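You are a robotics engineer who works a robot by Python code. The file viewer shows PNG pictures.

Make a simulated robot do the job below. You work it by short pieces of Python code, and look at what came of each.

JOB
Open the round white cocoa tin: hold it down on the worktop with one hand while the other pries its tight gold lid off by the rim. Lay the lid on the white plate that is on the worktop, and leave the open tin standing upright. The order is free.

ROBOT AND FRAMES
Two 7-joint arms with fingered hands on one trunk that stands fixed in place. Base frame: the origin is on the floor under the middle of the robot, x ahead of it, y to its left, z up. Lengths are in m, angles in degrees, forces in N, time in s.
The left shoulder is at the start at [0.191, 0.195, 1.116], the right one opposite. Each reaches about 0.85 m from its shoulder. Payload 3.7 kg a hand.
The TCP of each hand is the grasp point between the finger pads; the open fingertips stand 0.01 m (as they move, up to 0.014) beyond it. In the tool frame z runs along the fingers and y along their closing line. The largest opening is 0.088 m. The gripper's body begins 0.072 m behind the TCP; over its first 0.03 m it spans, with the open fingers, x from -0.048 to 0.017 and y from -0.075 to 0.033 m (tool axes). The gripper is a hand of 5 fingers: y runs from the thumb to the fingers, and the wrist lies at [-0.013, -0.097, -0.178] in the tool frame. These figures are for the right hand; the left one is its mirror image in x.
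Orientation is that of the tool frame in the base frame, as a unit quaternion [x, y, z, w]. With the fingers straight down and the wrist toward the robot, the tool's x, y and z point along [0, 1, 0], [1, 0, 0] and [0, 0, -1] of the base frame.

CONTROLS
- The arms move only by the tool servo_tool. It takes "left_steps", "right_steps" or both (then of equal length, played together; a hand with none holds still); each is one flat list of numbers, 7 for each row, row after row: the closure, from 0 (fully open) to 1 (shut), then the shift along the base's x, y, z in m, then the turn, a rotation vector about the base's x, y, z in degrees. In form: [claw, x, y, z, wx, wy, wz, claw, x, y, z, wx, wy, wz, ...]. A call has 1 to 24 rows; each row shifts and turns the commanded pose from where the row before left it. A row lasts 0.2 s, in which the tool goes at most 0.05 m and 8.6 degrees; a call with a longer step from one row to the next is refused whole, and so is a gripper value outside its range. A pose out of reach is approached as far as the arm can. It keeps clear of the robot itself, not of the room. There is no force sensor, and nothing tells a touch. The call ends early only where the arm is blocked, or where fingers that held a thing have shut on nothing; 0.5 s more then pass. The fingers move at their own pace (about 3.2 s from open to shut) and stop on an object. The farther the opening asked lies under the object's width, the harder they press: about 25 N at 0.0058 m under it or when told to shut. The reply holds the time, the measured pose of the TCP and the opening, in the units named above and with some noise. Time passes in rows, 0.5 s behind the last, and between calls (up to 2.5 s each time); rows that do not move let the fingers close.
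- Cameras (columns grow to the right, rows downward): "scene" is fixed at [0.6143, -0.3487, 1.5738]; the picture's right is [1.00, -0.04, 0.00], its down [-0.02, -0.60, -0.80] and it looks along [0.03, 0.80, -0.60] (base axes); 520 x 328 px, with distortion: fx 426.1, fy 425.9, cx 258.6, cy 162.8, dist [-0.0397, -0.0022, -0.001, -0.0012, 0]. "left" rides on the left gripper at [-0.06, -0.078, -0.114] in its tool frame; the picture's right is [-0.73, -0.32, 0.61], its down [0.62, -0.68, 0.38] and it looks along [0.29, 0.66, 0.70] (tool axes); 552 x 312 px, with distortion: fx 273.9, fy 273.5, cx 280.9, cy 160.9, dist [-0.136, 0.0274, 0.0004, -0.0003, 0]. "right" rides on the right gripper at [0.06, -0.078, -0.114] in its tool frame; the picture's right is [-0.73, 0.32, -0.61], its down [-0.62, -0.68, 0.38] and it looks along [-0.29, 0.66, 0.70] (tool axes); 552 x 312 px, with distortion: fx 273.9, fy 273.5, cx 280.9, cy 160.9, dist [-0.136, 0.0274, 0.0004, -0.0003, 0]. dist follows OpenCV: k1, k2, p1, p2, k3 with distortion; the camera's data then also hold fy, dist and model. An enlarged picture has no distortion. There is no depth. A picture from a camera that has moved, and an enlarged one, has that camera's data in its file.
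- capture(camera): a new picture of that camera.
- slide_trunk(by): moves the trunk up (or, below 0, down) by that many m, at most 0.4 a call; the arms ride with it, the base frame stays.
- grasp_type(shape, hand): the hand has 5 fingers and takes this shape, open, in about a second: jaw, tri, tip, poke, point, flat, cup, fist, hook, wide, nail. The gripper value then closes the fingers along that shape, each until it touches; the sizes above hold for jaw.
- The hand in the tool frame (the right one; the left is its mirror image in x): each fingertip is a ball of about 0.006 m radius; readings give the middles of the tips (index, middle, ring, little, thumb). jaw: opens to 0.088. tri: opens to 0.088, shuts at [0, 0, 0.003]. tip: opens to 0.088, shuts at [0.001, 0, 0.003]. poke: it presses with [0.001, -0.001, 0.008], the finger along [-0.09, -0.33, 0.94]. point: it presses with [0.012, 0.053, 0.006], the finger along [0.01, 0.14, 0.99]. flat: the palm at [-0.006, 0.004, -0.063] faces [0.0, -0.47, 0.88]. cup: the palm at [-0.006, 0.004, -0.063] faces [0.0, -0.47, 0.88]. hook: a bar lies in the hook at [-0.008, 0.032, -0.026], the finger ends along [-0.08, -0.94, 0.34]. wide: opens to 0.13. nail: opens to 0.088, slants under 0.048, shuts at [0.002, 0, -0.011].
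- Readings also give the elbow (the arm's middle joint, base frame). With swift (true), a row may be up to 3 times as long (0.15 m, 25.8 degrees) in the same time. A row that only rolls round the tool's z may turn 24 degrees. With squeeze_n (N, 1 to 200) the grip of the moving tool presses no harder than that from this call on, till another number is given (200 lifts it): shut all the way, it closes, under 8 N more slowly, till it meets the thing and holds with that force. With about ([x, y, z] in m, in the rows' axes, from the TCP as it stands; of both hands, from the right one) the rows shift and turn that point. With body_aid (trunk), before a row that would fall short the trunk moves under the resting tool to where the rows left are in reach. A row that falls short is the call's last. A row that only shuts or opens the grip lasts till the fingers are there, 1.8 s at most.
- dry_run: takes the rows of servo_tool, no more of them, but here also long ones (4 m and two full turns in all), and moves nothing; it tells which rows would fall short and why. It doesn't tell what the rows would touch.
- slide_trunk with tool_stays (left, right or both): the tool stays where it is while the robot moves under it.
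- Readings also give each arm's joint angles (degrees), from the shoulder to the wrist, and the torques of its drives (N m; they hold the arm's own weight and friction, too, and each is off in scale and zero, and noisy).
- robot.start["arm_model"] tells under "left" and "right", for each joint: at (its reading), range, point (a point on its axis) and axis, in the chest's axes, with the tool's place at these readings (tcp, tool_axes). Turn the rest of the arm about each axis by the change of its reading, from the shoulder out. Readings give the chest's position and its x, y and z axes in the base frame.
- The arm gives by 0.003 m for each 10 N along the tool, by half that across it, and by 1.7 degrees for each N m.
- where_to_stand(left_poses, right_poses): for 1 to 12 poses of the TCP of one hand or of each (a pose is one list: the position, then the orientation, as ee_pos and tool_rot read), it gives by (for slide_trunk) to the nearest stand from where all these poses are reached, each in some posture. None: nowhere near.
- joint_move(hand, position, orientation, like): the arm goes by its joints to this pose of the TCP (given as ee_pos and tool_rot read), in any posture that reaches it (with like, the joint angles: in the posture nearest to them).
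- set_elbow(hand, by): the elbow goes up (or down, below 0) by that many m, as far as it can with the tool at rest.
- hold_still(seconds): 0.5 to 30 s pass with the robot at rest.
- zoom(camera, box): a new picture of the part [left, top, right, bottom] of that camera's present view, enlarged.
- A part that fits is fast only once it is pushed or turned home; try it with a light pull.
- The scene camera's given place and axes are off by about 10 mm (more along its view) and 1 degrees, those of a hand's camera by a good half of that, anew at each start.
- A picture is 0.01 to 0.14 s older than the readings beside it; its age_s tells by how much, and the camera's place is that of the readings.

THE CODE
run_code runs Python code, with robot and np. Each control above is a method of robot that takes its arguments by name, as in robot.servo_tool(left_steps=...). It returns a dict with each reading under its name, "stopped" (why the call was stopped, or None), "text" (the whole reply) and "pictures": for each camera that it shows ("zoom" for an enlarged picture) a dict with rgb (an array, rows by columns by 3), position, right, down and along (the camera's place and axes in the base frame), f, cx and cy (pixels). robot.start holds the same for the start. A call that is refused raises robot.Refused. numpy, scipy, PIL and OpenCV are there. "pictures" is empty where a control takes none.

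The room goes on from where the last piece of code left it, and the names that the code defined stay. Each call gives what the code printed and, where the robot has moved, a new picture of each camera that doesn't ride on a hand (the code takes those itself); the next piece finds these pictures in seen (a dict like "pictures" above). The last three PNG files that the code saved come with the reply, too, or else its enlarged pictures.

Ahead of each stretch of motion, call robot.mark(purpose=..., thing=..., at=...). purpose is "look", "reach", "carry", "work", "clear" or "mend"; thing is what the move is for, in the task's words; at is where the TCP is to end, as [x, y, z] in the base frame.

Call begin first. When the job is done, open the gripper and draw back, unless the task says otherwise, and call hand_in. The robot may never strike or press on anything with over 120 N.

Request:
begin()

```text
The code runs in /workdir/runs/start0.
t: 0.0
left_ee_pos: [0.4269, 0.3468, 1.1543]
left_tool_rot: [0.707, 0.707, 0.0, 0.0]
left_width: 0.0878
left_shape: jaw
left_fingertips: [[-0.0046, 0.0493, 0.0015], [0.0089, 0.0501, 0.0039], [0.0235, 0.05, -0.0004], [0.0358, 0.0473, -0.0159], [0.0004, -0.0503, 0.0015]]
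left_joint angles: [38.1, 83.0, 50.4, 134.3, 101.7, -110.5, 41.9]
left_joint torques: [4.03, 10.32, 3.71, -2.09, -0.19, 0.21, 0.1]
left_elbow: [0.2127, 0.5277, 1.0998]
right_ee_pos: [0.5301, -0.0187, 1.1408]
right_tool_rot: [0.707, 0.707, 0.0, 0.0]
right_width: 0.0874
right_shape: jaw
right_fingertips: [[0.0049, 0.0492, 0.0016], [-0.0087, 0.0495, 0.0029], [-0.0229, 0.0494, -0.0003], [-0.0358, 0.0485, -0.016], [0.0002, -0.0496, 0.0005]]
right_joint angles: [134.0, 25.9, -63.9, 123.7, -98.1, 113.8, -88.4]
right_joint torques: [14.32, -0.31, 5.48, -2.06, -0.39, -0.06, 0.08]
right_elbow: [0.4867, -0.3153, 1.21]
trunk travel left (down, up): [-0.14, 0.275]
chest position: [0.1737, 0.0012, 1.1255]
chest axes: [[0.8779, 0.0003, -0.4788], [-0.0004, 1.0, 0.0], [0.4788, 0.0002, 0.8779]]
at 0 s; pictures: scene
```

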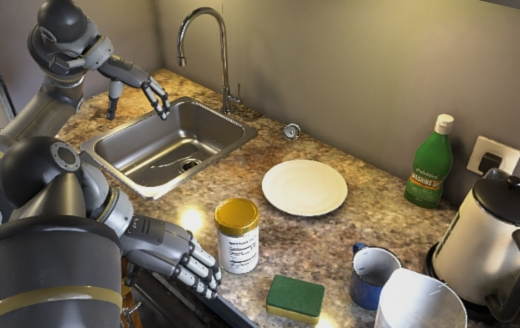

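```python
print(robot.start.keys())
print(robot.start['arm_model'])
from PIL import Image
def save(p,name,s=1):
    im=Image.fromarray(p['rgb'])
    if s!=1: im=im.resize((int(im.width*s),int(im.height*s)),Image.LANCZOS)
    im.save(name)
r=robot.capture(camera='scene'); S=r['pictures']['scene']; print({k:v for k,v in S.items() if k!='rgb'})
save(S,'s.png',2.5)
r=robot.capture(camera='left'); L0=r['pictures']['left']; save(L0,'l.png',2)
r=robot.capture(camera='right'); R0=r['pictures']['right']; save(R0,'r.png',2)
print({k:v for k,v in R0.items() if k!='rgb'})
print({k:v for k,v in L0.items() if k!='rgb'})
print(r['text'])
```

```text
dict_keys(['stopped', 'text', 't', 'left_ee_pos', 'left_tool_rot', 'left_width', 'left_shape', 'left_fingertips', 'left_joint angles', 'left_joint torques', 'left_elbow', 'right_ee_pos', 'right_tool_rot', 'right_width', 'right_shape', 'right_fingertips', 'right_joint angles', 'right_joint torques', 'right_elbow', 'trunk travel left (down, up)', 'chest position', 'chest axes', 'pictures', 'arm_model'])
{'left': {'at': [38.07, 82.98, 50.44, 134.26, 101.73, -110.53, 41.89], 'range': [[-66.0, 170.0], [-23.0, 147.0], [-147.0, 147.0], [2.0, 144.0], [-164.0, 164.0], [-115.0, 115.0], [-172.0, 172.0]], 'point': [[0.02, 0.125, 0.0], [0.02, 0.195, 0.0], [0.0275, 0.2941, -0.0096], [0.046, 0.5281, -0.0022], [0.0451, 0.49, 0.0933], [0.0385, 0.3594, 0.2562], [0.0886, 0.3594, 0.2335]], 'axis': [[0.0, -1.0, 0.0], [0.7873, 0.0, 0.6166], [-0.0753, -0.9925, 0.0962], [0.9967, -0.0778, -0.0222], [0.0314, 0.6252, -0.7798], [-0.2756, -0.7445, -0.608], [-0.9108, -0.0001, 0.4129]], 'slides': [False, False, False, False, False, False, False], 'tcp': [0.2087, 0.3468, 0.1464], 'tool_axes': [[-0.0001, 1.0, 0.0], [0.8779, 0.0001, 0.4788], [0.4788, 0.0, -0.8779]]}, 'right':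 {'at': [133.99, 25.88, -63.87, 123.73, -98.05, 113.85, -88.35], 'range': [[-66.0, 170.0], [-23.0, 147.0], [-147.0, 147.0], [2.0, 144.0], [-164.0, 164.0], [-115.0, 115.0], [-172.0, 172.0]], 'point': [[0.02, -0.125, 0.0], [0.02, -0.195, 0.0], [0.0846, -0.2386, 0.0624], [0.2347, -0.3161, 0.2256], [0.2132, -0.2236, 0.2651], [0.1339, -0.0327, 0.295], [0.184, -0.0327, 0.2722]], 'axis': [[0.0, -1.0, 0.0], [0.6946, 0.0, -0.7194], [0.6473, -0.4366, 0.6249], [-0.7619, -0.3962, 0.5124], [-0.3793, 0.9142, 0.143], [-0.4131, -0.029, -0.9102], [0.9106, 0.0001, -0.4133]], 'slides': [False, False, False, False, False, False, False], 'tcp': [0.3041, -0.02, 0.1852], 'tool_axes': [[-0.0003, 1.0, -0.0002], [0.8781, 0.0003, 0.4785], [0.4785, -0.0001, -0.8781]]}}
{'position': array([ 0.6143, -0.3487,  1.5738]), 'right': array([ 0.9992, -0.0402,  0.    ]), 'down': array([-0.0242, -0.6025, -0.7977]), 'along': array([ 0.032 ,  0.7971, -0.603 ]), 'f': 426.1, 'cx': 258.6, 'cy': 162.8, 'fy': 425.9, 'dist': array([-0.0397, -0.0022, -0.001 , -0.0012,  0.    ]), 'model': 'radial', 'age_s': 0.091}
{'position': array([0.4522, 0.0388, 1.2554]), 'right': array([ 0.3226, -0.7267,  0.6065]), 'down': array([-0.6809, -0.6233, -0.3847]), 'along': array([ 0.6575, -0.2888, -0.6959]), 'f': 273.9, 'cx': 280.9, 'cy': 160.9, 'fy': 273.5, 'dist': array([-0.136 ,  0.0274,  0.0004, -0.0003,  0.    ]), 'model': 'radial', 'age_s': 0.035}
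{'position': array([0.35  , 0.2879, 1.2681]), 'right': array([-0.3215, -0.7264, -0.6074]), 'down': array([-0.6817,  0.6228, -0.384 ]), 'along': array([ 0.6573,  0.2906, -0.6954]), 'f': 273.9, 'cx': 280.9, 'cy': 160.9, 'fy': 273.5, 'dist': array([-0.136 ,  0.0274,  0.0004, -0.0003,  0.    ]), 'model': 'radial', 'age_s': 0.036}
taken
at 0 s; pictures: s.png, l.png, r.png
```

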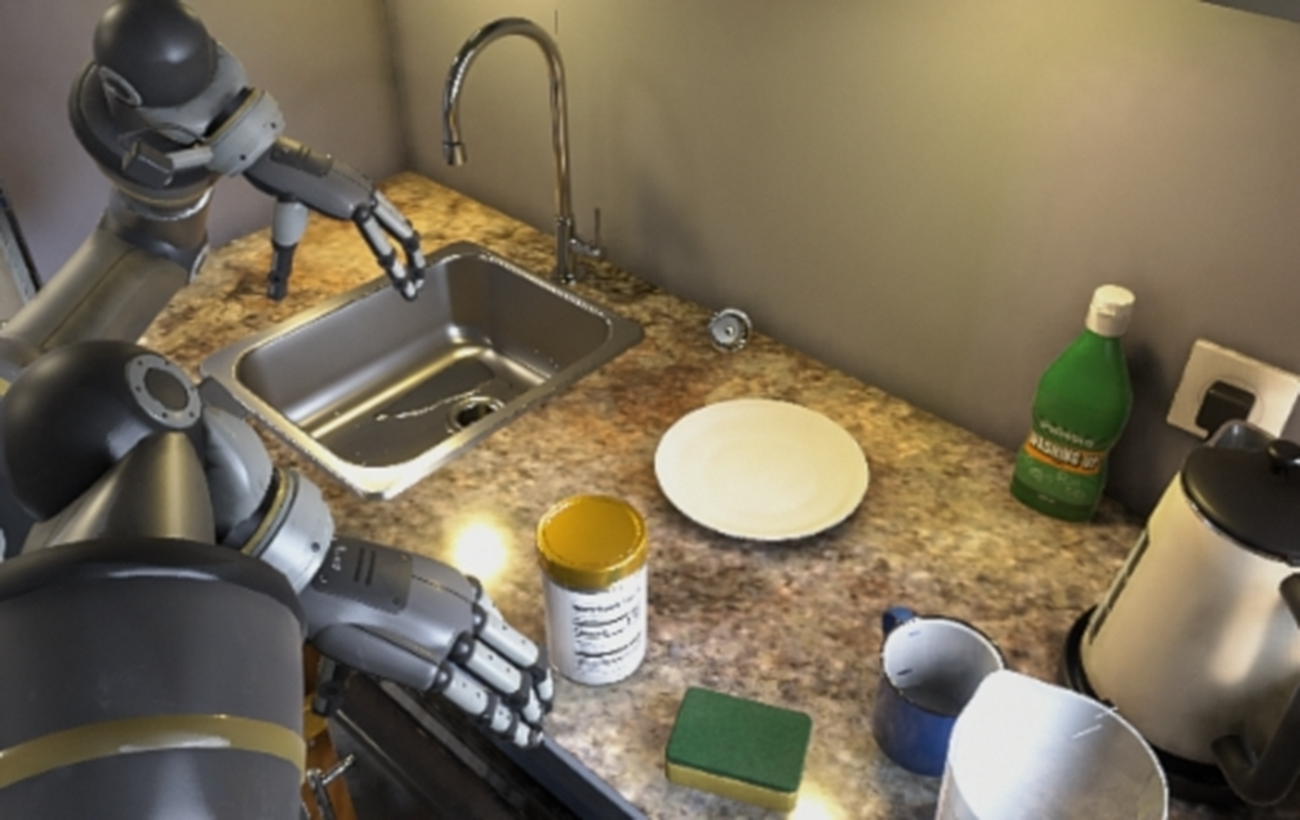

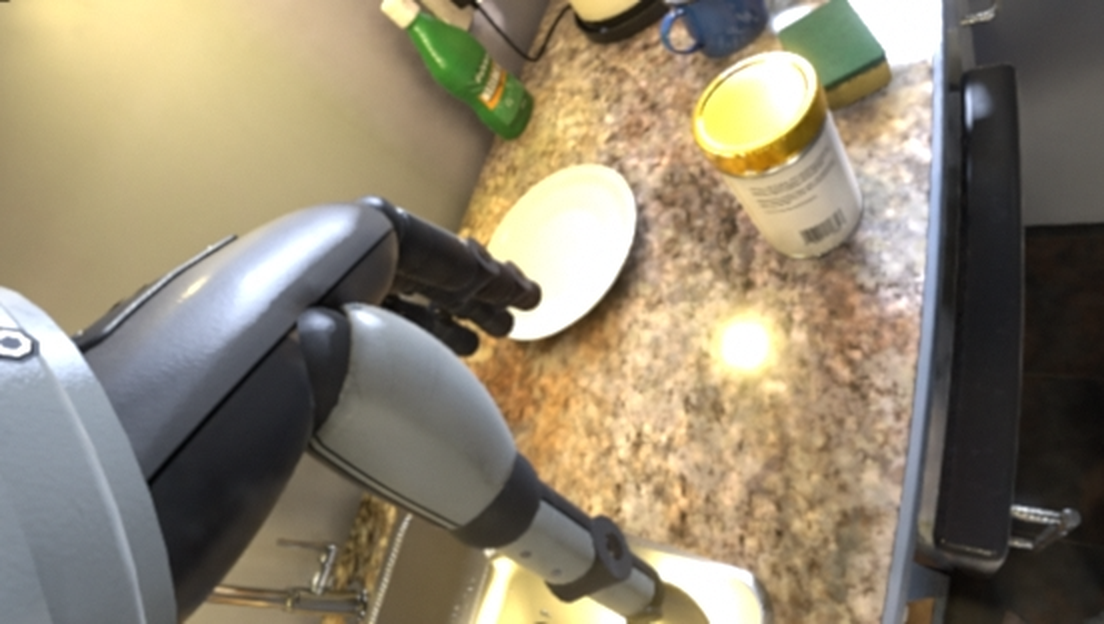

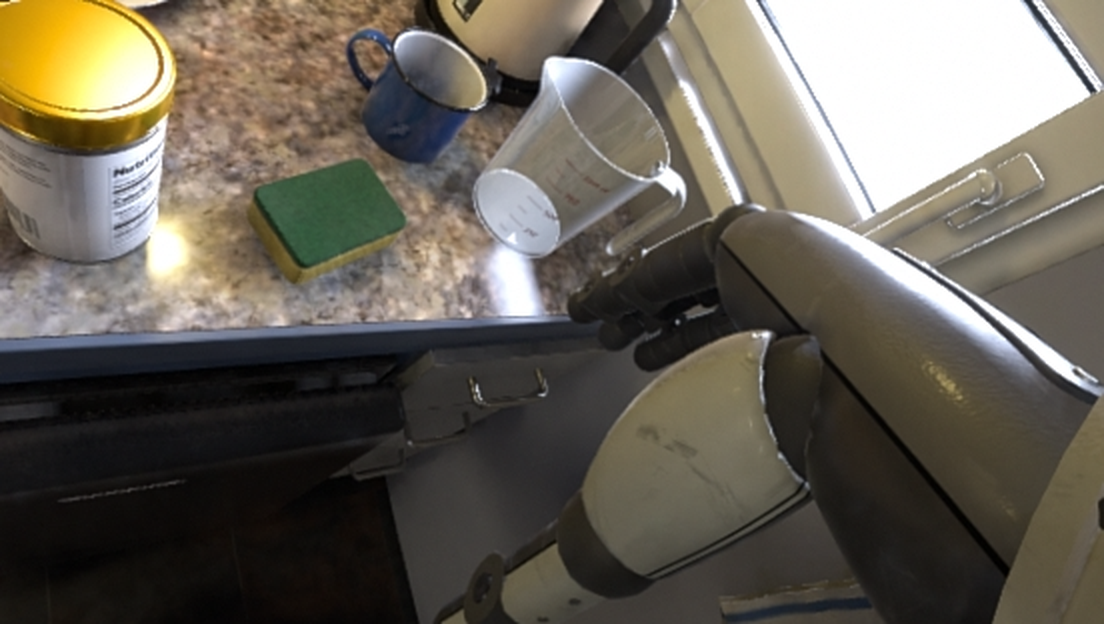

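```python
def zoom(cam,box,name):
    r=robot.zoom(camera=cam,box=box); p=r['pictures']['zoom']; save(p,name); print(name,p['rgb'].shape,{k:v for k,v in p.items() if k!='rgb'}); return p
ZS=zoom('scene',[185,188,290,283],'zs.png')
ZL=zoom('left',[325,15,455,140],'zl.png')
ZR=zoom('right',[0,0,140,140],'zr.png')
```

```text
zs.png (327, 520, 3) {'position': array([ 0.6143, -0.3487,  1.5738]), 'right': array([ 0.9992, -0.0402,  0.    ]), 'down': array([-0.0242, -0.6025, -0.7977]), 'along': array([ 0.032 ,  0.7971, -0.603 ]), 'f': 1459.5, 'cx': 332.2, 'cy': -86.6, 'age_s': 0.091}
zl.png (315, 552, 3) {'position': array([0.35  , 0.2879, 1.2681]), 'right': array([-0.3215, -0.7264, -0.6074]), 'down': array([-0.6817,  0.6228, -0.384 ]), 'along': array([ 0.6573,  0.2906, -0.6954]), 'f': 612.1, 'cx': 11.1, 'cy': 361.3, 'age_s': 0.036}
zr.png (315, 552, 3) {'position': array([0.4522, 0.0388, 1.2554]), 'right': array([ 0.3226, -0.7267,  0.6065]), 'down': array([-0.6809, -0.6233, -0.3847]), 'along': array([ 0.6575, -0.2888, -0.6959]), 'f': 505.4, 'cx': 622.4, 'cy': 354.6, 'age_s': 0.035}
at 0 s; pictures: zs.png, zl.png, zr.png
```

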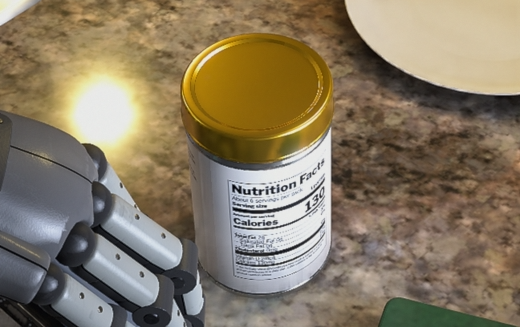

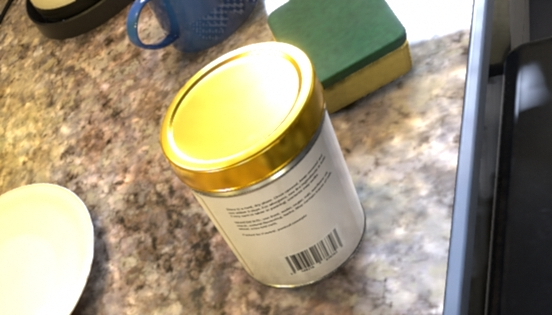

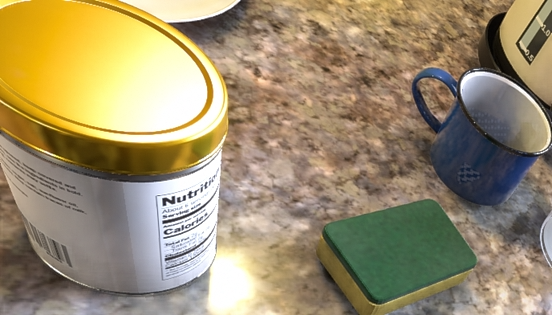

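```python
ZS1=zoom('scene',[195,193,281,247],'zs1.png')
ZS2=zoom('scene',[195,228,281,282],'zs2.png')
ZL1=zoom('left',[335,20,440,95],'zl1.png')
for n in ['zs1','zs2','zl1']:
    im=Image.open(n+'.png'); im.resize((im.width*2,im.height*2),Image.LANCZOS).save(n+'.png')
```

```text
zs1.png (327, 520, 3) {'position': array([ 0.6143, -0.3487,  1.5738]), 'right': array([ 0.9992, -0.0402,  0.    ]), 'down': array([-0.0242, -0.6025, -0.7977]), 'along': array([ 0.032 ,  0.7971, -0.603 ]), 'f': 2569.9, 'cx': 384.2, 'cy': -182.1, 'age_s': 0.091}
zs2.png (327, 520, 3) {'position': array([ 0.6143, -0.3487,  1.5738]), 'right': array([ 0.9992, -0.0402,  0.    ]), 'down': array([-0.0242, -0.6025, -0.7977]), 'along': array([ 0.032 ,  0.7971, -0.603 ]), 'f': 2558.7, 'cx': 384.0, 'cy': -392.3, 'age_s': 0.091}
zl1.png (315, 552, 3) {'position': array([0.35  , 0.2879, 1.2681]), 'right': array([-0.3215, -0.7264, -0.6074]), 'down': array([-0.6817,  0.6228, -0.384 ]), 'along': array([ 0.6573,  0.2906, -0.6954]), 'f': 985.7, 'cx': -135.7, 'cy': 555.1, 'age_s': 0.036}
at 0 s; pictures: zs1.png, zs2.png, zl1.png
```

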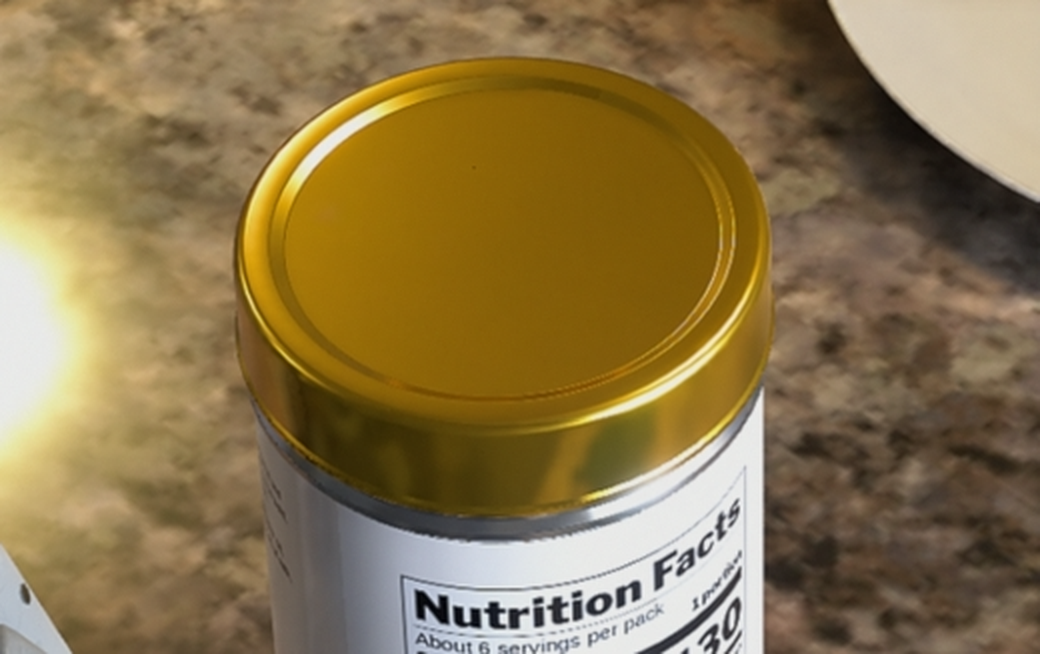

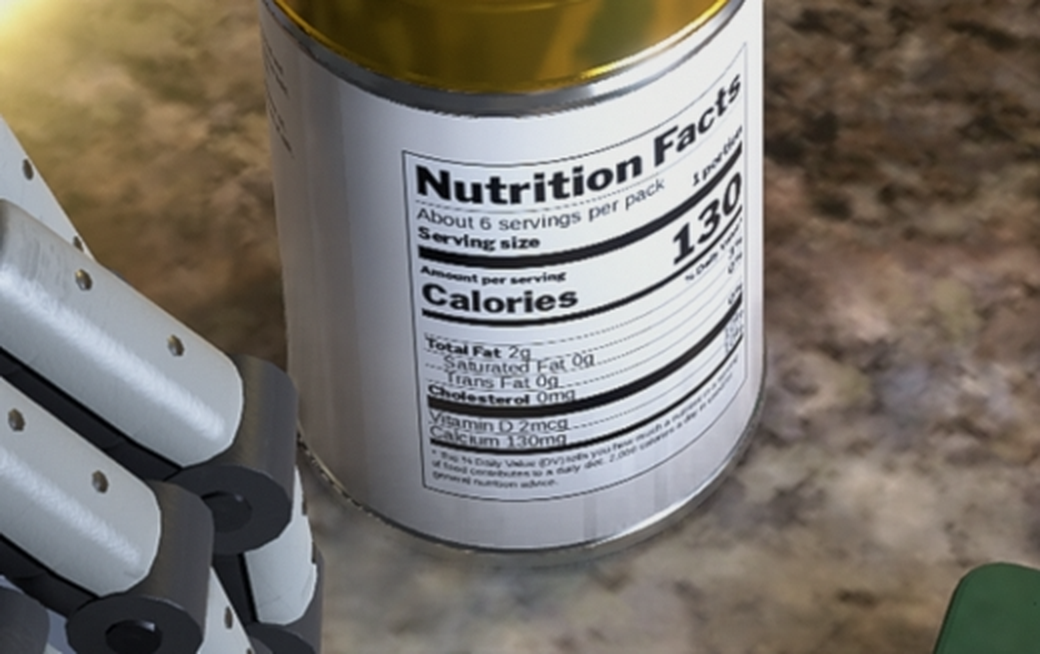

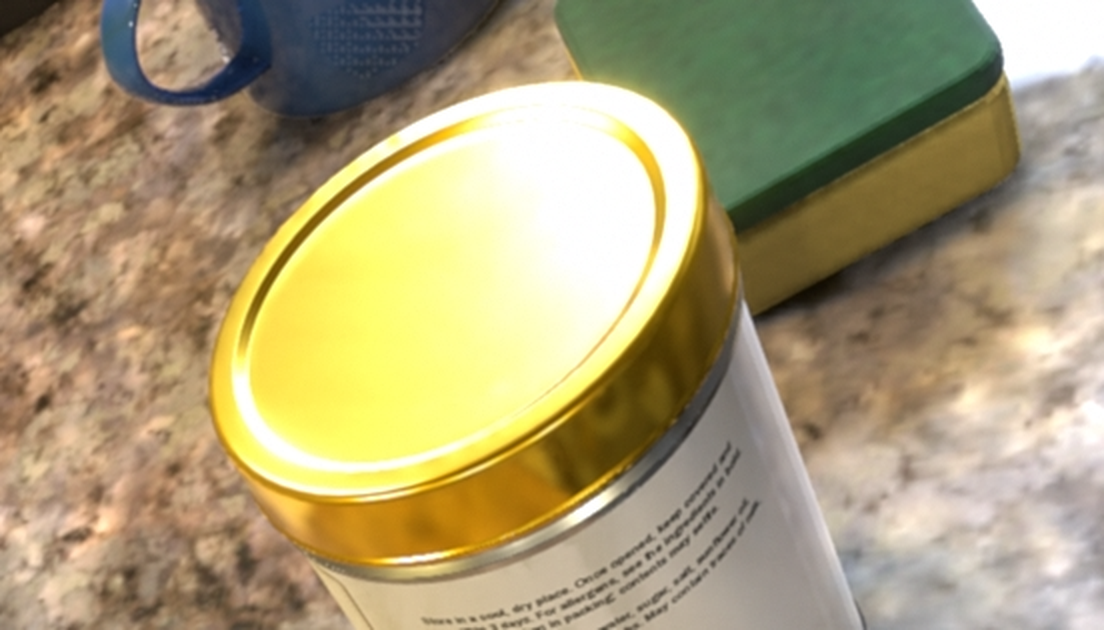

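```python
import cv2
from scipy.optimize import least_squares
from scipy.spatial.transform import Rotation as Rot
def Rcam(p): 
    M=np.array([p['right'],p['down'],p['along']]); u,s,vt=np.linalg.svd(M); return u@vt
def proj(p,X,d=None):
    X=np.atleast_2d(X); R=Rcam(p); c=np.array(p['position'])
    if d is not None:
        c=c+d[:3]; R=R@Rot.from_rotvec(d[3:]).as_matrix().T
    Y=(X-c)@R.T; x=Y[:,0]/Y[:,2]; y=Y[:,1]/Y[:,2]
    if 'dist' in p and p['dist'] is not None:
        k1,k2,p1,p2,k3=p['dist']; r2=x*x+y*y; g=1+k1*r2+k2*r2*r2
        x,y=x*g+2*p1*x*y+p2*(r2+2*x*x), y*g+p1*(r2+2*y*y)+2*p2*x*y
    return np.c_[p['f']*x+p['cx'],p.get('fy',p['f'])*y+p['cy']]
def ray(p,uv,d=None):
    K=np.array([[p['f'],0,p['cx']],[0,p.get('fy',p['f']),p['cy']],[0,0,1]])
    n=cv2.undistortPoints(np.array([[uv]],float),K,np.array(p.get('dist',np.zeros(5)),float))[0,0]
    R=Rcam(p); c=np.array(p['position'])
    if d is not None:
        c=c+d[:3]; R=R@Rot.from_rotvec(d[3:]).as_matrix().T
    v=R.T@np.array([n[0],n[1],1]); return c,v/np.linalg.norm(v)
def onz(p,uv,z,d=None):
    c,v=ray(p,uv,d); return c+v*(z-c[2])/v[2]
def tri(rs):
    A=np.zeros((3,3));b=np.zeros(3)
    for c,v in rs:
        M=np.eye(3)-np.outer(v,v);A+=M;b+=M@c
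    X=np.linalg.solve(A,b); return X,[np.linalg.norm(np.cross(X-c,v)) for c,v in rs]
print(tri([ray(ZS1,(252,120)),ray(ZL1,(226,143)),ray(ZR,(95,62))]))
print(tri([ray(ZS1,(252,120)),ray(ZL1,(226,143))]))
th=np.linspace(0,2*np.pi,720)
def circ(x,y,z,r): return np.c_[x+r*np.cos(th),y+r*np.sin(th),np.full_like(th,z)]
def h(l): return (np.array(l,float)-0.5)/2
obs=[(ZS1,0,'in',h([(286,250),(500,88),(722,230),(500,399),(350,137),(650,119),(650,356),(350,356)])),
(ZS1,0,'top',h([(500,57),(233,260),(770,245),(300,130),(700,113)])),
(ZS1,0,'lb',h([(500,517),(300,456),(700,453),(600,502),(400,505),(238,335),(774,320)])),
(ZS2,0,'bot',h([(530,560),(400,530),(650,535),(740,460),(320,465)])),
(ZL1,1,'top',h([(210,385),(300,203),(420,120),(570,81),(650,102)])),
(ZL1,1,'lb',h([(400,566),(500,540),(600,487),(700,380),(740,280),(320,558)])),
(ZL,1,'bot',np.array([(290,288),(330,275),(358,250),(262,282)],float)),
(ZR,2,'lb',np.array([(160,175),(100,171),(50,154),(200,164),(222,140)],float)),
(ZR,2,'bot',np.array([(140,296),(100,292),(60,276),(190,284)],float)),
(ZR,2,'top',np.array([(170,27),(200,52),(222,82),(130,5)],float)),
]
def model(q):
    x,y,z0,zb,zt,Rl,Rb,Ri=q[:8]
    return {'in':circ(x,y,zt-0.001,Ri),'top':circ(x,y,zt-0.001,Rl-0.0003),'lb':circ(x,y,zb,Rl),'bot':circ(x,y,z0,Rb)}
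def dcurve(P,pts):
    out=[]
    for a in pts:
        i=np.argmin(np.linalg.norm(P[:-1]-a,axis=1)); t=P[i+1]-P[i]; t/=np.linalg.norm(t); out.append((a-P[i])[0]*t[1]-(a-P[i])[1]*t[0])
    return out
def res(q):
    m=model(q); r=[]
    for p,ci,k,pts in obs:
        r+=dcurve(proj(p,m[k],q[8+6*ci:14+6*ci]),pts)
    for ci,s in enumerate([1,.6,.6]):
        d=q[8+6*ci:14+6*ci]; r+=list(d[:3]/(0.007*s))+list(d[3:]/(np.radians(0.7)*s))
    return np.array(r)
q0=np.r_[0.59,0.15,0.91,1.0,1.02,0.04,0.038,0.032,np.zeros(18)]
X,_=tri([ray(ZS1,(252,120)),ray(ZL1,(226,143))]); q0[:2]=X[:2]; q0[2:5]=X[2]+np.array([-.12,-.018,0])
s=least_squares(res,q0,x_scale=0.01); q=s.x
print(q[:8].round(4), np.sqrt(np.diag(np.linalg.inv(s.jac.T@s.jac)))[:8].round(4)); print(q[8:].reshape(3,6).round(4)); print(s.fun.round(1))
def over(p,curves,d,name,s=2):
    im=cv2.resize(p['rgb'],None,fx=s,fy=s,interpolation=cv2.INTER_CUBIC)
    for c in curves:
        P=proj(p,c,d)*s+(s-1)/2
        for a in P[::max(1,len(P)//120)]: cv2.circle(im,(int(round(a[0])),int(round(a[1]))),1,(255,0,0),-1)
    Image.fromarray(im).save(name)
m=list(model(q).values())
over(ZS,m,q[8:14],'a.png');over(ZL,m,q[14:20],'b.png');over(ZR,m,q[20:26],'c.png')
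```

```text
(array([0.5991407 , 0.21261602, 1.03380393]), [np.float64(0.0029505423644581035), np.float64(0.004919613339219026), np.float64(0.006080981601354887)])
(array([0.59862692, 0.21496719, 1.03694845]), [np.float64(0.002279735140486931), np.float64(0.0022797351404869066)])
[0.6088 0.2123 0.8972 1.0078 1.0258 0.0407 0.04   0.033 ] [0.0037 0.0034 0.0059 0.0047 0.0046 0.0005 0.0007 0.0004]
[[ 0.008   0.0049 -0.001  -0.0155  0.0072 -0.0139]
 [-0.006  -0.0017 -0.0001  0.0027  0.0019 -0.0027]
 [ 0.0031 -0.0001  0.0005  0.008  -0.0057 -0.0016]]
[ 1.1 -0.2  0.3 -0.2 -0.2 -1.8 -0.9  1.4  0.3 -1.   0.6  0.5  1.   0.3
 -1.1 -0.5  0.2 -0.2 -1.4  0.   0.3  1.3 -1.   0.1 -0.1  1.5 -1.1 -0.1
  0.1  1.3 -0.3  1.5  0.5  0.8 -2.  -1.8 -0.5  0.4 -0.2  0.7 -0.9 -0.1
  2.1 -0.8  0.9 -0.4 -0.2  0.3 -1.1 -0.   1.3  1.  -1.5  1.1  0.7 -0.1
 -1.3  0.6 -1.1 -1.4 -0.4 -0.   0.4  0.3 -0.4  0.7 -0.   0.1  1.1 -0.8
 -0.2]
at 0 s; pictures: a.png, b.png, c.png
```

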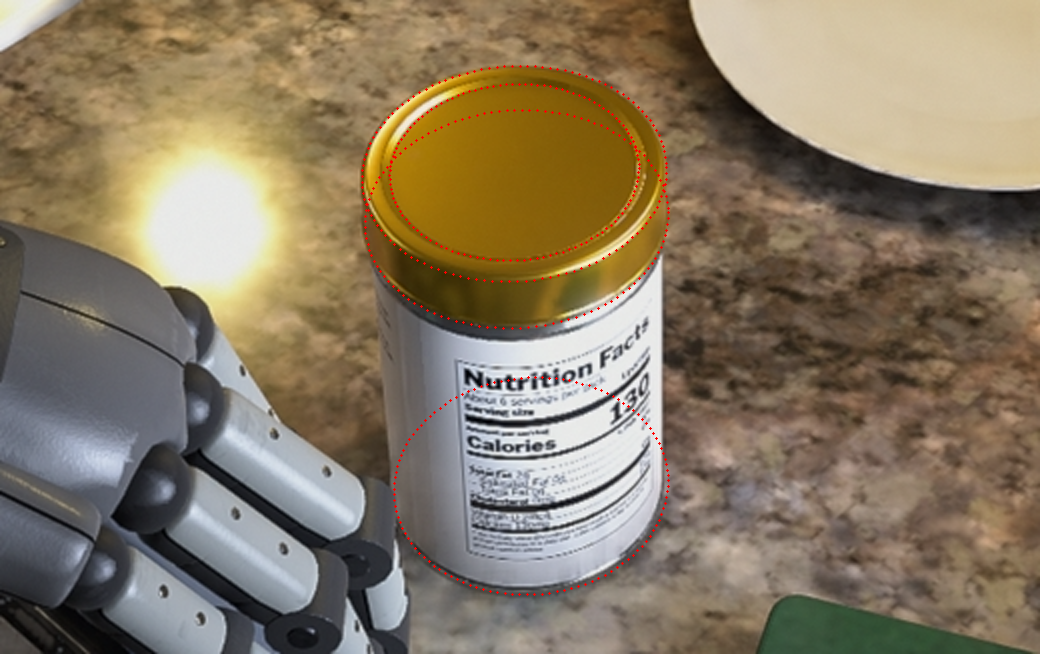

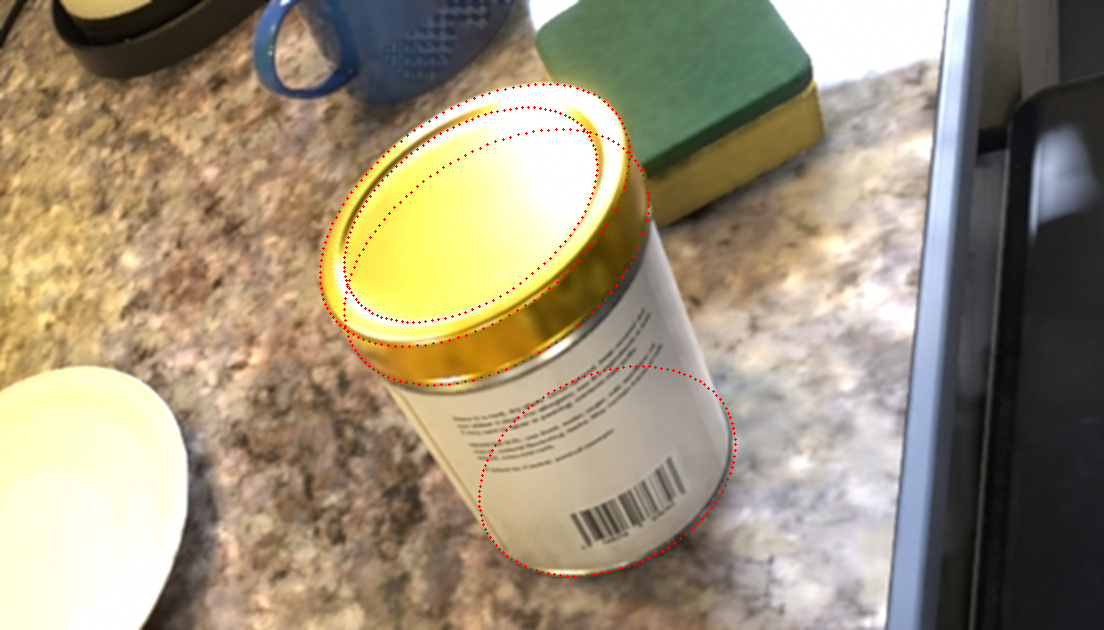

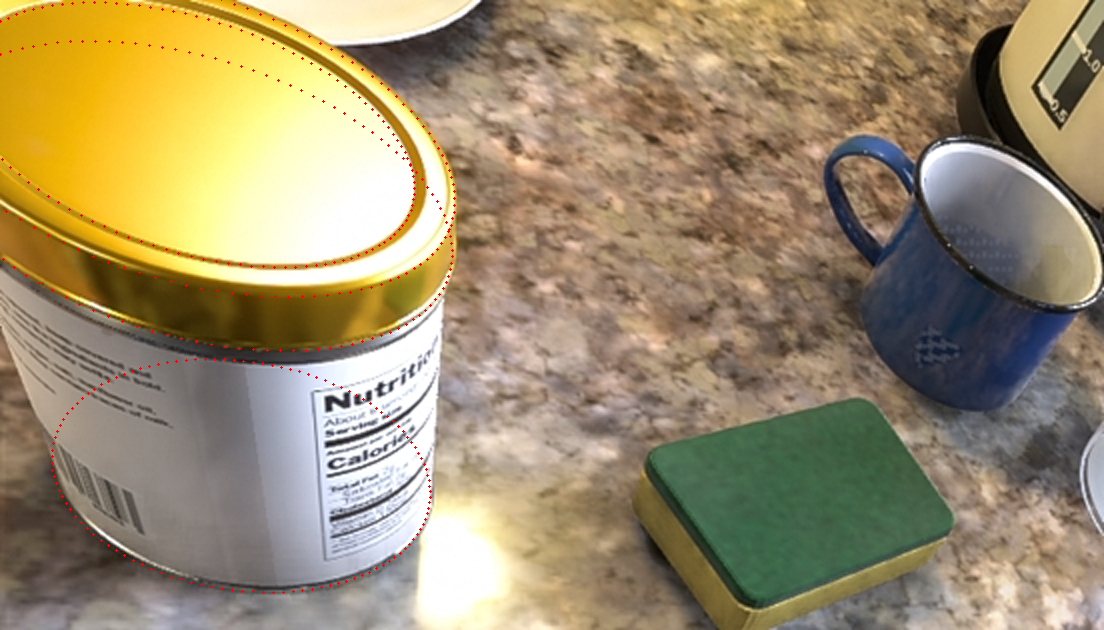

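```python
def ortho(p,d,z,x0=0.3,x1=1.2,y0=-0.2,y1=0.8,px=0.00125):
    xs=np.arange(x1,x0,-px); ys=np.arange(y1,y0,-px)
    Y,Xg=np.meshgrid(ys,xs); P=np.c_[Xg.ravel(),Y.ravel(),np.full(Xg.size,z)]
    uv=proj(p,P,d).astype(np.float32)
    cam=(P-p['position'])@Rcam(p).T
    bad=(cam[:,2]<0.05)|(np.hypot(cam[:,0],cam[:,1])>1.6*cam[:,2]); uv[bad]=-10
    return cv2.remap(p['rgb'],uv[:,0].reshape(Xg.shape),uv[:,1].reshape(Xg.shape),cv2.INTER_CUBIC)
def grid(im,x0=0.3,x1=1.2,y0=-0.2,y1=0.8,px=0.00125):
    im=im.copy()
    for x in np.arange(x0,x1+1e-6,0.1):
        r=int((x1-x)/px); cv2.line(im,(0,r),(im.shape[1],r),(0,255,255),1); cv2.putText(im,'%.1f'%x,(2,r-2),0,0.4,(0,255,255))
    for y in np.arange(y0,y1+1e-6,0.1):
        c=int((y1-y)/px); cv2.line(im,(c,0),(c,im.shape[0]),(0,255,255),1); cv2.putText(im,'%.1f'%y,(c+2,12),0,0.4,(0,255,255))
    return im
for p,d,n in [(S,q[8:14],'a'),(L0,q[14:20],'b'),(R0,q[20:26],'c')]:
    Image.fromarray(grid(ortho(p,d,0.8972))).save(n+'.png')
```

```text
at 0 s; pictures: a.png, b.png, c.png
```

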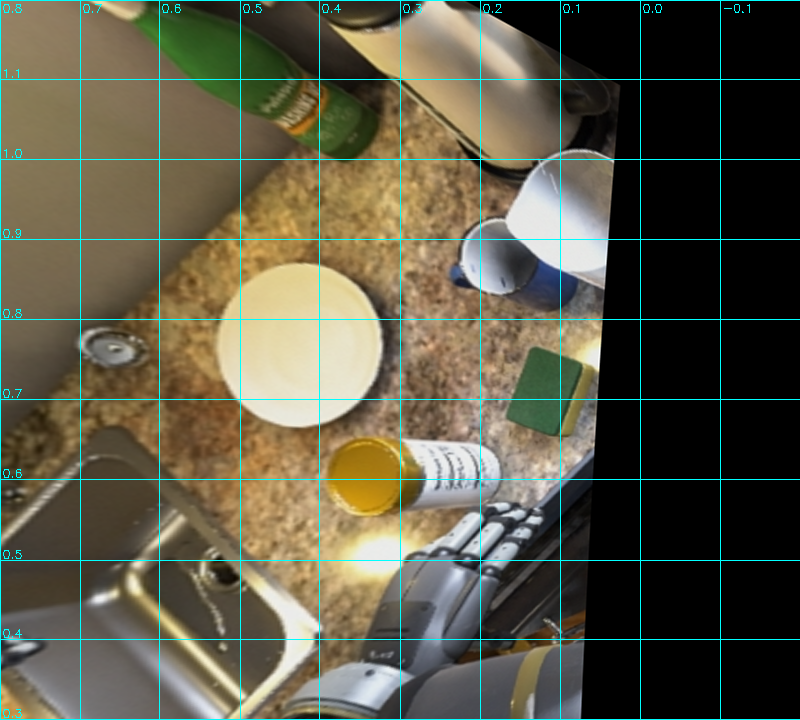

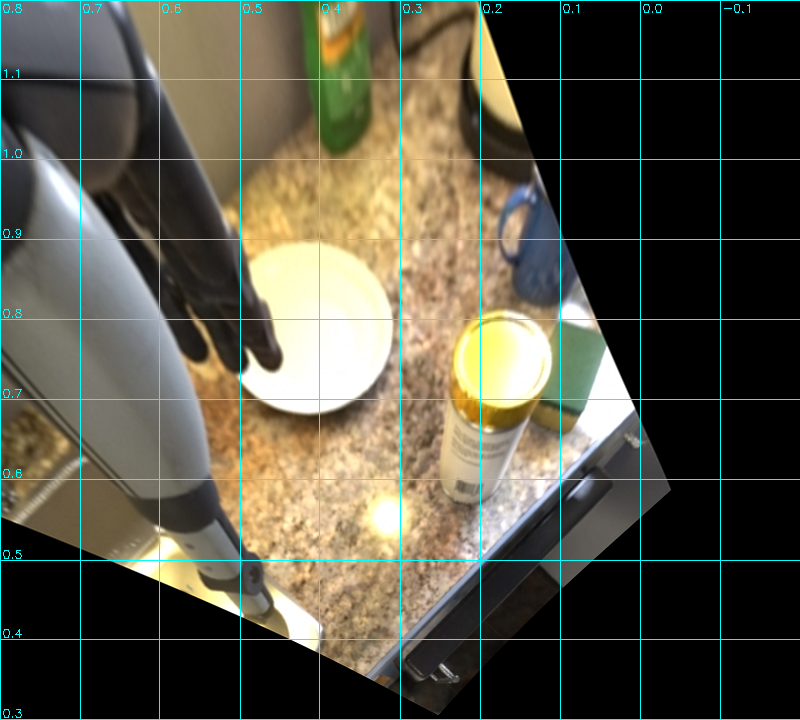

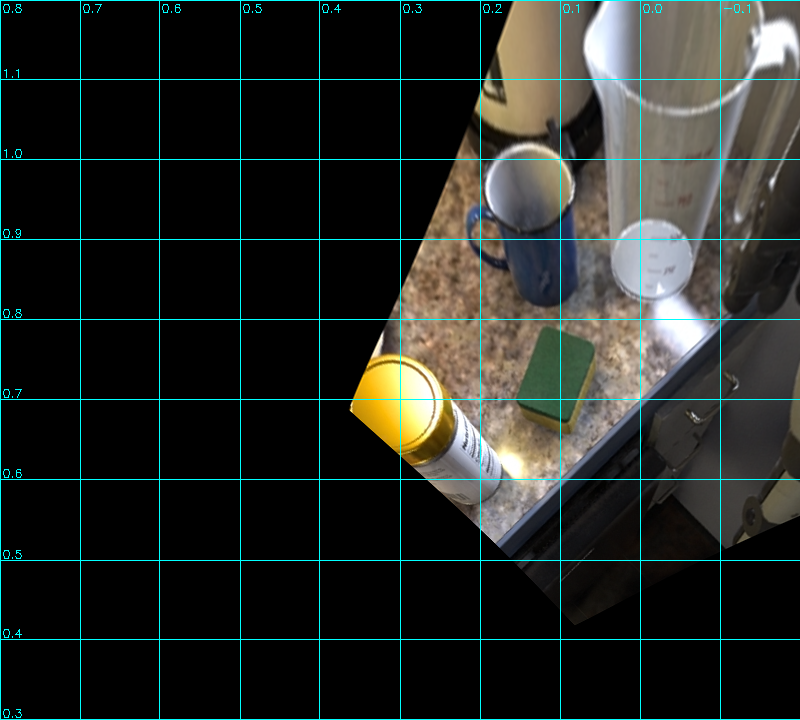

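```python
def Rside(psi):
    a=np.radians(psi); z=np.array([np.cos(a),np.sin(a),0]); x=np.array([0,0,1.]); return Rot.from_matrix(np.c_[x,np.cross(z,x),z])
def Rdown(psi):
    a=np.radians(psi); y=np.array([np.cos(a),np.sin(a),0]); z=np.array([0,0,-1.]); return Rot.from_matrix(np.c_[np.cross(y,z),y,z])
cmd={h_:[np.array(robot.start[h_+'_ee_pos']),Rot.from_quat(robot.start[h_+'_tool_rot']),0.0] for h_ in ['left','right']}
def prof(n):
    t=np.linspace(0,1,n+1); return t*t*(3-2*t)
def rows(start,p,R,g,n,via=None):
    p0,R0_,g0=start; s=prof(n); rv=(R*R0_.inv()).as_rotvec(degrees=True); p=np.array(p,float)
    P=[p0+(p-p0)*u if via is None else (1-u)**2*p0+2*u*(1-u)*np.array(via)+u*u*p for u in s]
    out=[]
    for i in range(n): out+=[g0+(g-g0)*s[i+1],*(P[i+1]-P[i]),*(rv*(s[i+1]-s[i]))]
    return [float(v) for v in out]
T=np.array([0.6088,0.2123])
for psi in [50,60,70]:
    Rr=Rside(psi); zt=Rr.as_matrix()[:,2]
    pre=np.r_[T,0.975]-0.075*zt
    rr=rows(cmd['right'],pre,Rr,0.0,18)+[0,*(0.087*zt),0,0,0]
    ll=rows(cmd['left'],[T[0],T[1]-0.004,1.085],Rdown(0),0.0,18)+[0,0,0,-0.067,0,0,0]
    r=robot.dry_run(left_steps=ll,right_steps=[float(v) for v in rr]); print(psi,r['text'])
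print('sponge',[onz(ZR,uv,0.925,q[20:26]).round(3) for uv in [(323,226),(375,303),(476,263),(432,199)]], onz(R0,(147,141),0.8972,q[20:26]))
ZP=zoom('scene',[250,150,360,225],'zp.png')
ZH=zoom('scene',[20,0,200,130],'zh.png')
for n in ['zp','zh']:
    im=Image.open(n+'.png'); im.resize((im.width*2,im.height*2),Image.LANCZOS).save(n+'.png')
```

```text
50 every row is in reach
left fingertips at the last pose, as now bent (base frame): [[0.658, 0.204, 1.015], [0.659, 0.218, 1.014], [0.659, 0.232, 1.017], [0.657, 0.245, 1.033], [0.559, 0.209, 1.016]]
right fingertips at the last pose, as now bent (base frame): [[0.655, 0.19, 0.982], [0.656, 0.19, 0.968], [0.654, 0.188, 0.954], [0.642, 0.177, 0.94], [0.578, 0.253, 0.976]]
60 right hand would fall short: row 12, 13, 14, 15, 16, 17, 18, 19 (row 12: joint 5 at its end (1 is at the shoulder); short by 0.006 m and 2.0 degrees; another posture of the arm reaches the last pose; with body_aid the robot looks for a place from which the rows are in reach)
left fingertips at the last pose, as now bent (base frame): [[0.658, 0.204, 1.015], [0.659, 0.218, 1.014], [0.659, 0.232, 1.017], [0.657, 0.245, 1.033], [0.559, 0.209, 1.016]]
right fingertips at the last pose, as now bent (base frame): [[0.657, 0.199, 0.982], [0.659, 0.199, 0.968], [0.657, 0.196, 0.954], [0.647, 0.184, 0.941], [0.571, 0.247, 0.976]]
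70 right hand would fall short: row 12, 13, 14, 15, 16, 17, 18, 19 (row 12: joint 5 at its end (1 is at the shoulder); short by 0.013 m and 5.0 degrees; another posture of the arm reaches the last pose; with body_aid the robot looks for a place from which the rows are in reach)
left fingertips at the last pose, as now bent (base frame): [[0.658, 0.204, 1.015], [0.659, 0.218, 1.014], [0.659, 0.232, 1.017], [0.657, 0.245, 1.033], [0.559, 0.209, 1.016]]
right fingertips at the last pose, as now bent (base frame): [[0.659, 0.207, 0.982], [0.66, 0.208, 0.968], [0.659, 0.205, 0.954], [0.652, 0.191, 0.94], [0.565, 0.24, 0.976]]
sponge [array([0.68 , 0.145, 0.925]), array([0.656, 0.087, 0.925]), array([0.742, 0.055, 0.925]), array([0.766, 0.114, 0.925])] [0.6593643  0.08778486 0.8972    ]
zp.png (327, 520, 3) {'position': array([ 0.6143, -0.3487,  1.5738]), 'right': array([ 0.9992, -0.0402,  0.    ]), 'down': array([-0.0242, -0.6025, -0.7977]), 'along': array([ 0.032 ,  0.7971, -0.603 ]), 'f': 1853.6, 'cx': 57.1, 'cy': 55.6, 'age_s': 0.091}
zh.png (327, 520, 3) {'position': array([ 0.6143, -0.3487,  1.5738]), 'right': array([ 0.9992, -0.0402,  0.    ]), 'down': array([-0.0242, -0.6025, -0.7977]), 'along': array([ 0.032 ,  0.7971, -0.603 ]), 'f': 1051.2, 'cx': 631.4, 'cy': 408.2, 'age_s': 0.091}
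at 0 s; pictures: scene, zp.png, zh.png
```

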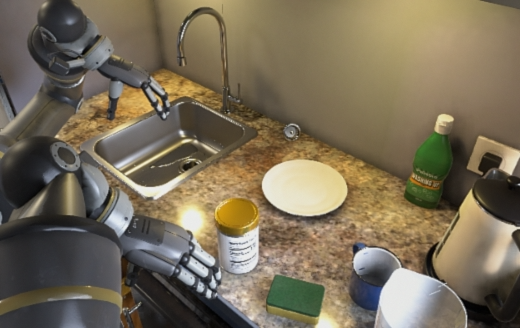

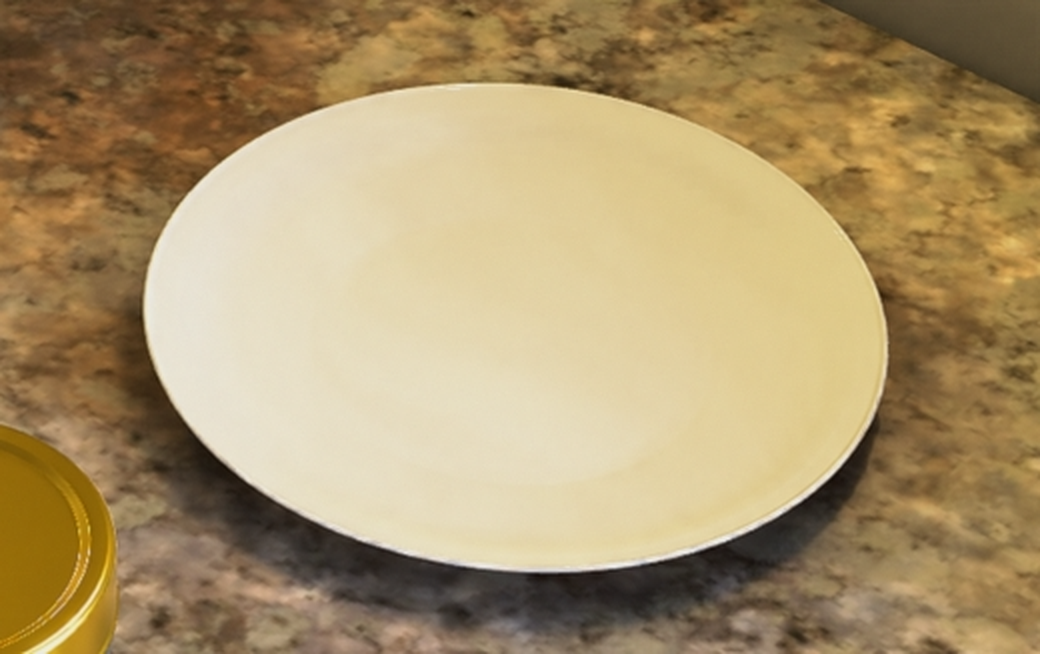

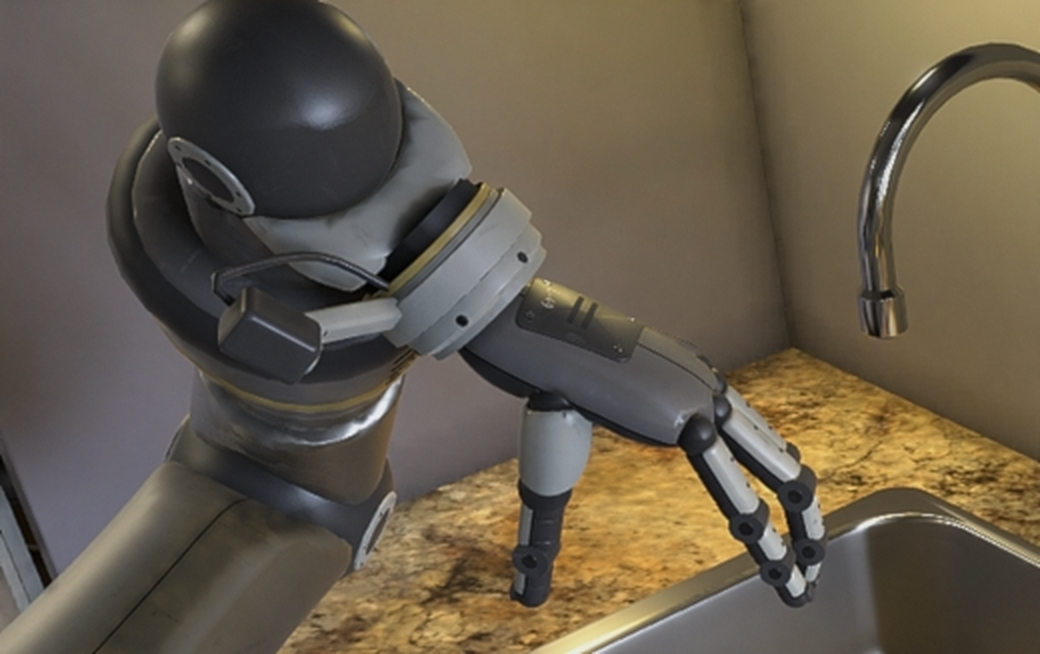

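```python
AM=robot.start['arm_model']
def fk(h_,qj,st=None):
    st=st or robot.start; m=AM[h_]; C=np.array(st['chest axes']).T; c0=np.array(st['chest position'])
    R=np.eye(3);t=np.zeros(3);pts=[];axs=[]
    for a,p_,ax,qq in zip(m['at'],m['point'],m['axis'],qj):
        p_=np.array(p_);ax=np.array(ax)/np.linalg.norm(ax)
        pts.append(C@(R@p_+t)+c0);axs.append(C@R@ax)
        Rj=Rot.from_rotvec(ax*np.radians(qq-a)).as_matrix()
        t=R@(p_-Rj@p_)+t;R=R@Rj
    return C@(R@np.array(m['tcp'])+t)+c0, C@R@np.array(m['tool_axes']).T, np.array(pts),np.array(axs)
def ik(h_,p,R,q0,ez=None):
    lo,hi=np.array(AM[h_]['range']).T
    def f(x):
        P,M,pts,_=fk(h_,x); r=list((P-p)*100)+list((Rot.from_matrix(M)*R.inv()).as_rotvec()*20)
        r+=[(pts[3][2]-ez)*10] if ez is not None else list((x-q0)*1e-4)
        return r
    s=least_squares(f,np.clip(q0,lo+1,hi-1),bounds=(lo,hi)); return s.x,s.cost,fk(h_,s.x)[2]
for psi in [40,45,50,60]:
  for back in [0.075,-0.012]:
    Rr=Rside(psi); zt=Rr.as_matrix()[:,2]
    for ez in [1.1,1.0,0.93]:
        x,c,pts=ik('right',np.r_[T,0.975]-back*zt,Rr,np.array([110,10,-80,110,-150,90,-60.]),ez)
        print(psi,back,ez,x.round(0),round(c,3),pts[3].round(2),pts[5].round(2))
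# plate
op=[(ZP,q[8:14],h([(144,305),(490,83),(888,350),(550,573),(250,143),(750,155),(800,497),(280,504)])),(L0,q[14:20],h([(595,164),(637,215),(600,300),(525,340),(510,207),(550,176)]))]
f=lambda w:np.concatenate([np.array(dcurve(proj(p,circ(*w),d),pts))*(400/p['f']) for p,d,pts in op])
s2=least_squares(f,[.765,.4,.92,.1],x_scale=.01);print('plate',s2.x.round(4),s2.fun.round(1))
a=onz(S,(300,131),.8972,q[8:14]);b=onz(S,(400,178),.8972,q[8:14]);print('wall',a,b)
n=np.array([b[1]-a[1],a[0]-b[0],0]);n/=np.linalg.norm(n)
for uv in [(481,0),(519,8)]:
    c,v=ray(S,uv,q[8:14]);print('cab',c+v*((a-c)@n)/(v@n))
tb=onz(S,(226,111),.8972,q[8:14]);print('tap',tb)
c,v=ray(S,(182,63),q[8:14]); m_=np.cross(n,[0,0,1]); print('spout',c+v*((tb-c)@m_)/(v@m_))
```

```text
40 0.075 1.1 [ 138.  -23. -128.  117. -149.  115.   57.] 0.614 [ 0.48 -0.04  1.2 ] [0.36 0.12 0.97]
40 0.075 1.0 [ 138.  -23. -128.  117. -150.  115.   57.] 2.082 [ 0.48 -0.04  1.2 ] [0.36 0.12 0.96]
40 0.075 0.93 [ 138.  -23. -128.  117. -150.  115.   57.] 3.697 [ 0.48 -0.04  1.2 ] [0.36 0.12 0.96]
40 -0.012 1.1 [ 126.  -19. -123.   98. -164.  107.   38.] 0.082 [ 0.5  -0.06  1.14] [0.42 0.18 0.96]
40 -0.012 1.0 [ 126.  -19. -122.   98. -164.  108.   37.] 0.976 [ 0.5  -0.06  1.14] [0.42 0.18 0.96]
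40 -0.012 0.93 [ 126.  -19. -122.   98. -164.  108.   37.] 2.187 [ 0.5  -0.06  1.14] [0.42 0.18 0.96]
45 0.075 1.1 [ 134.  -17. -128.  120. -161.  115.   51.] 0.361 [ 0.5  -0.07  1.18] [0.36 0.1  0.96]
45 0.075 1.0 [ 132.  -15. -127.  120. -164.  115.   47.] 1.6 [ 0.5  -0.08  1.17] [0.37 0.1  0.96]
45 0.075 0.93 [ 131.  -15. -127.  120. -164.  115.   47.] 3.03 [ 0.5  -0.09  1.17] [0.37 0.1  0.96]
45 -0.012 1.1 [ 130.  -19. -126.  101. -164.  103.   42.] 0.176 [ 0.5  -0.06  1.16] [0.42 0.16 0.96]
45 -0.012 1.0 [ 129.  -19. -125.  101. -164.  103.   41.] 1.255 [ 0.5  -0.06  1.16] [0.42 0.17 0.96]
45 -0.012 0.93 [ 129.  -19. -125.  101. -164.  103.   41.] 2.594 [ 0.5  -0.06  1.16] [0.42 0.17 0.96]
50 0.075 1.1 [ 136.  -16. -131.  122. -164.  112.   53.] 0.443 [ 0.5  -0.08  1.19] [0.37 0.08 0.96]
50 0.075 1.0 [ 136.  -16. -131.  122. -164.  112.   52.] 1.855 [ 0.5  -0.08  1.19] [0.37 0.08 0.96]
50 0.075 0.93 [ 135.  -16. -130.  122. -164.  112.   52.] 3.421 [ 0.5  -0.08  1.19] [0.37 0.09 0.96]
50 -0.012 1.1 [ 134.  -20. -129.  104. -164.   98.   47.] 0.327 [ 0.49 -0.06  1.18] [0.43 0.15 0.96]
50 -0.012 1.0 [ 134.  -20. -129.  103. -164.   99.   46.] 1.615 [ 0.49 -0.06  1.18] [0.43 0.15 0.96]
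50 -0.012 0.93 [ 133.  -19. -128.  103. -164.   99.   46.] 3.098 [ 0.49 -0.06  1.18] [0.43 0.15 0.96]
60 0.075 1.1 [ 150.  -23. -142.  125. -164.  100.   71.] 1.227 [ 0.46 -0.05  1.25] [0.4  0.05 0.96]
60 0.075 1.0 [ 149.  -23. -142.  125. -164.  100.   70.] 3.213 [ 0.46 -0.05  1.25] [0.39 0.05 0.96]
60 0.075 0.93 [ 149.  -23. -142.  124. -164.  101.   70.] 5.183 [ 0.46 -0.05  1.25] [0.39 0.05 0.96]
60 -0.012 1.1 [ 144.  -23. -137.  107. -164.   89.   59.] 0.957 [ 0.47 -0.04  1.22] [0.44 0.12 0.97]
60 -0.012 1.0 [ 144.  -23. -136.  107. -164.   89.   58.] 2.691 [ 0.47 -0.04  1.22] [0.44 0.12 0.97]
60 -0.012 0.93 [ 143.  -23. -136.  107. -164.   89.   58.] 4.486 [ 0.47 -0.04  1.22] [0.44 0.12 0.96]
plate [0.7674 0.4081 0.9145 0.1011] [ 0.2  1.   0.7 -0.6  0.8  1.5  0.1 -0.5  0.3  0.3  0.2 -0.7 -2.3 -0.1]
wall [0.79029051 0.6596917  0.8972    ] [1.00973516 0.43731842 0.8972    ]
cab [1.05405548 0.39240662 1.34208627]
cab [1.09913707 0.34672338 1.34269648]
tap [0.57920046 0.78315277 0.8972    ]
spout [0.47799124 0.68327647 1.10432453]
at 0 s; pictures: none, as the robot has not moved
```

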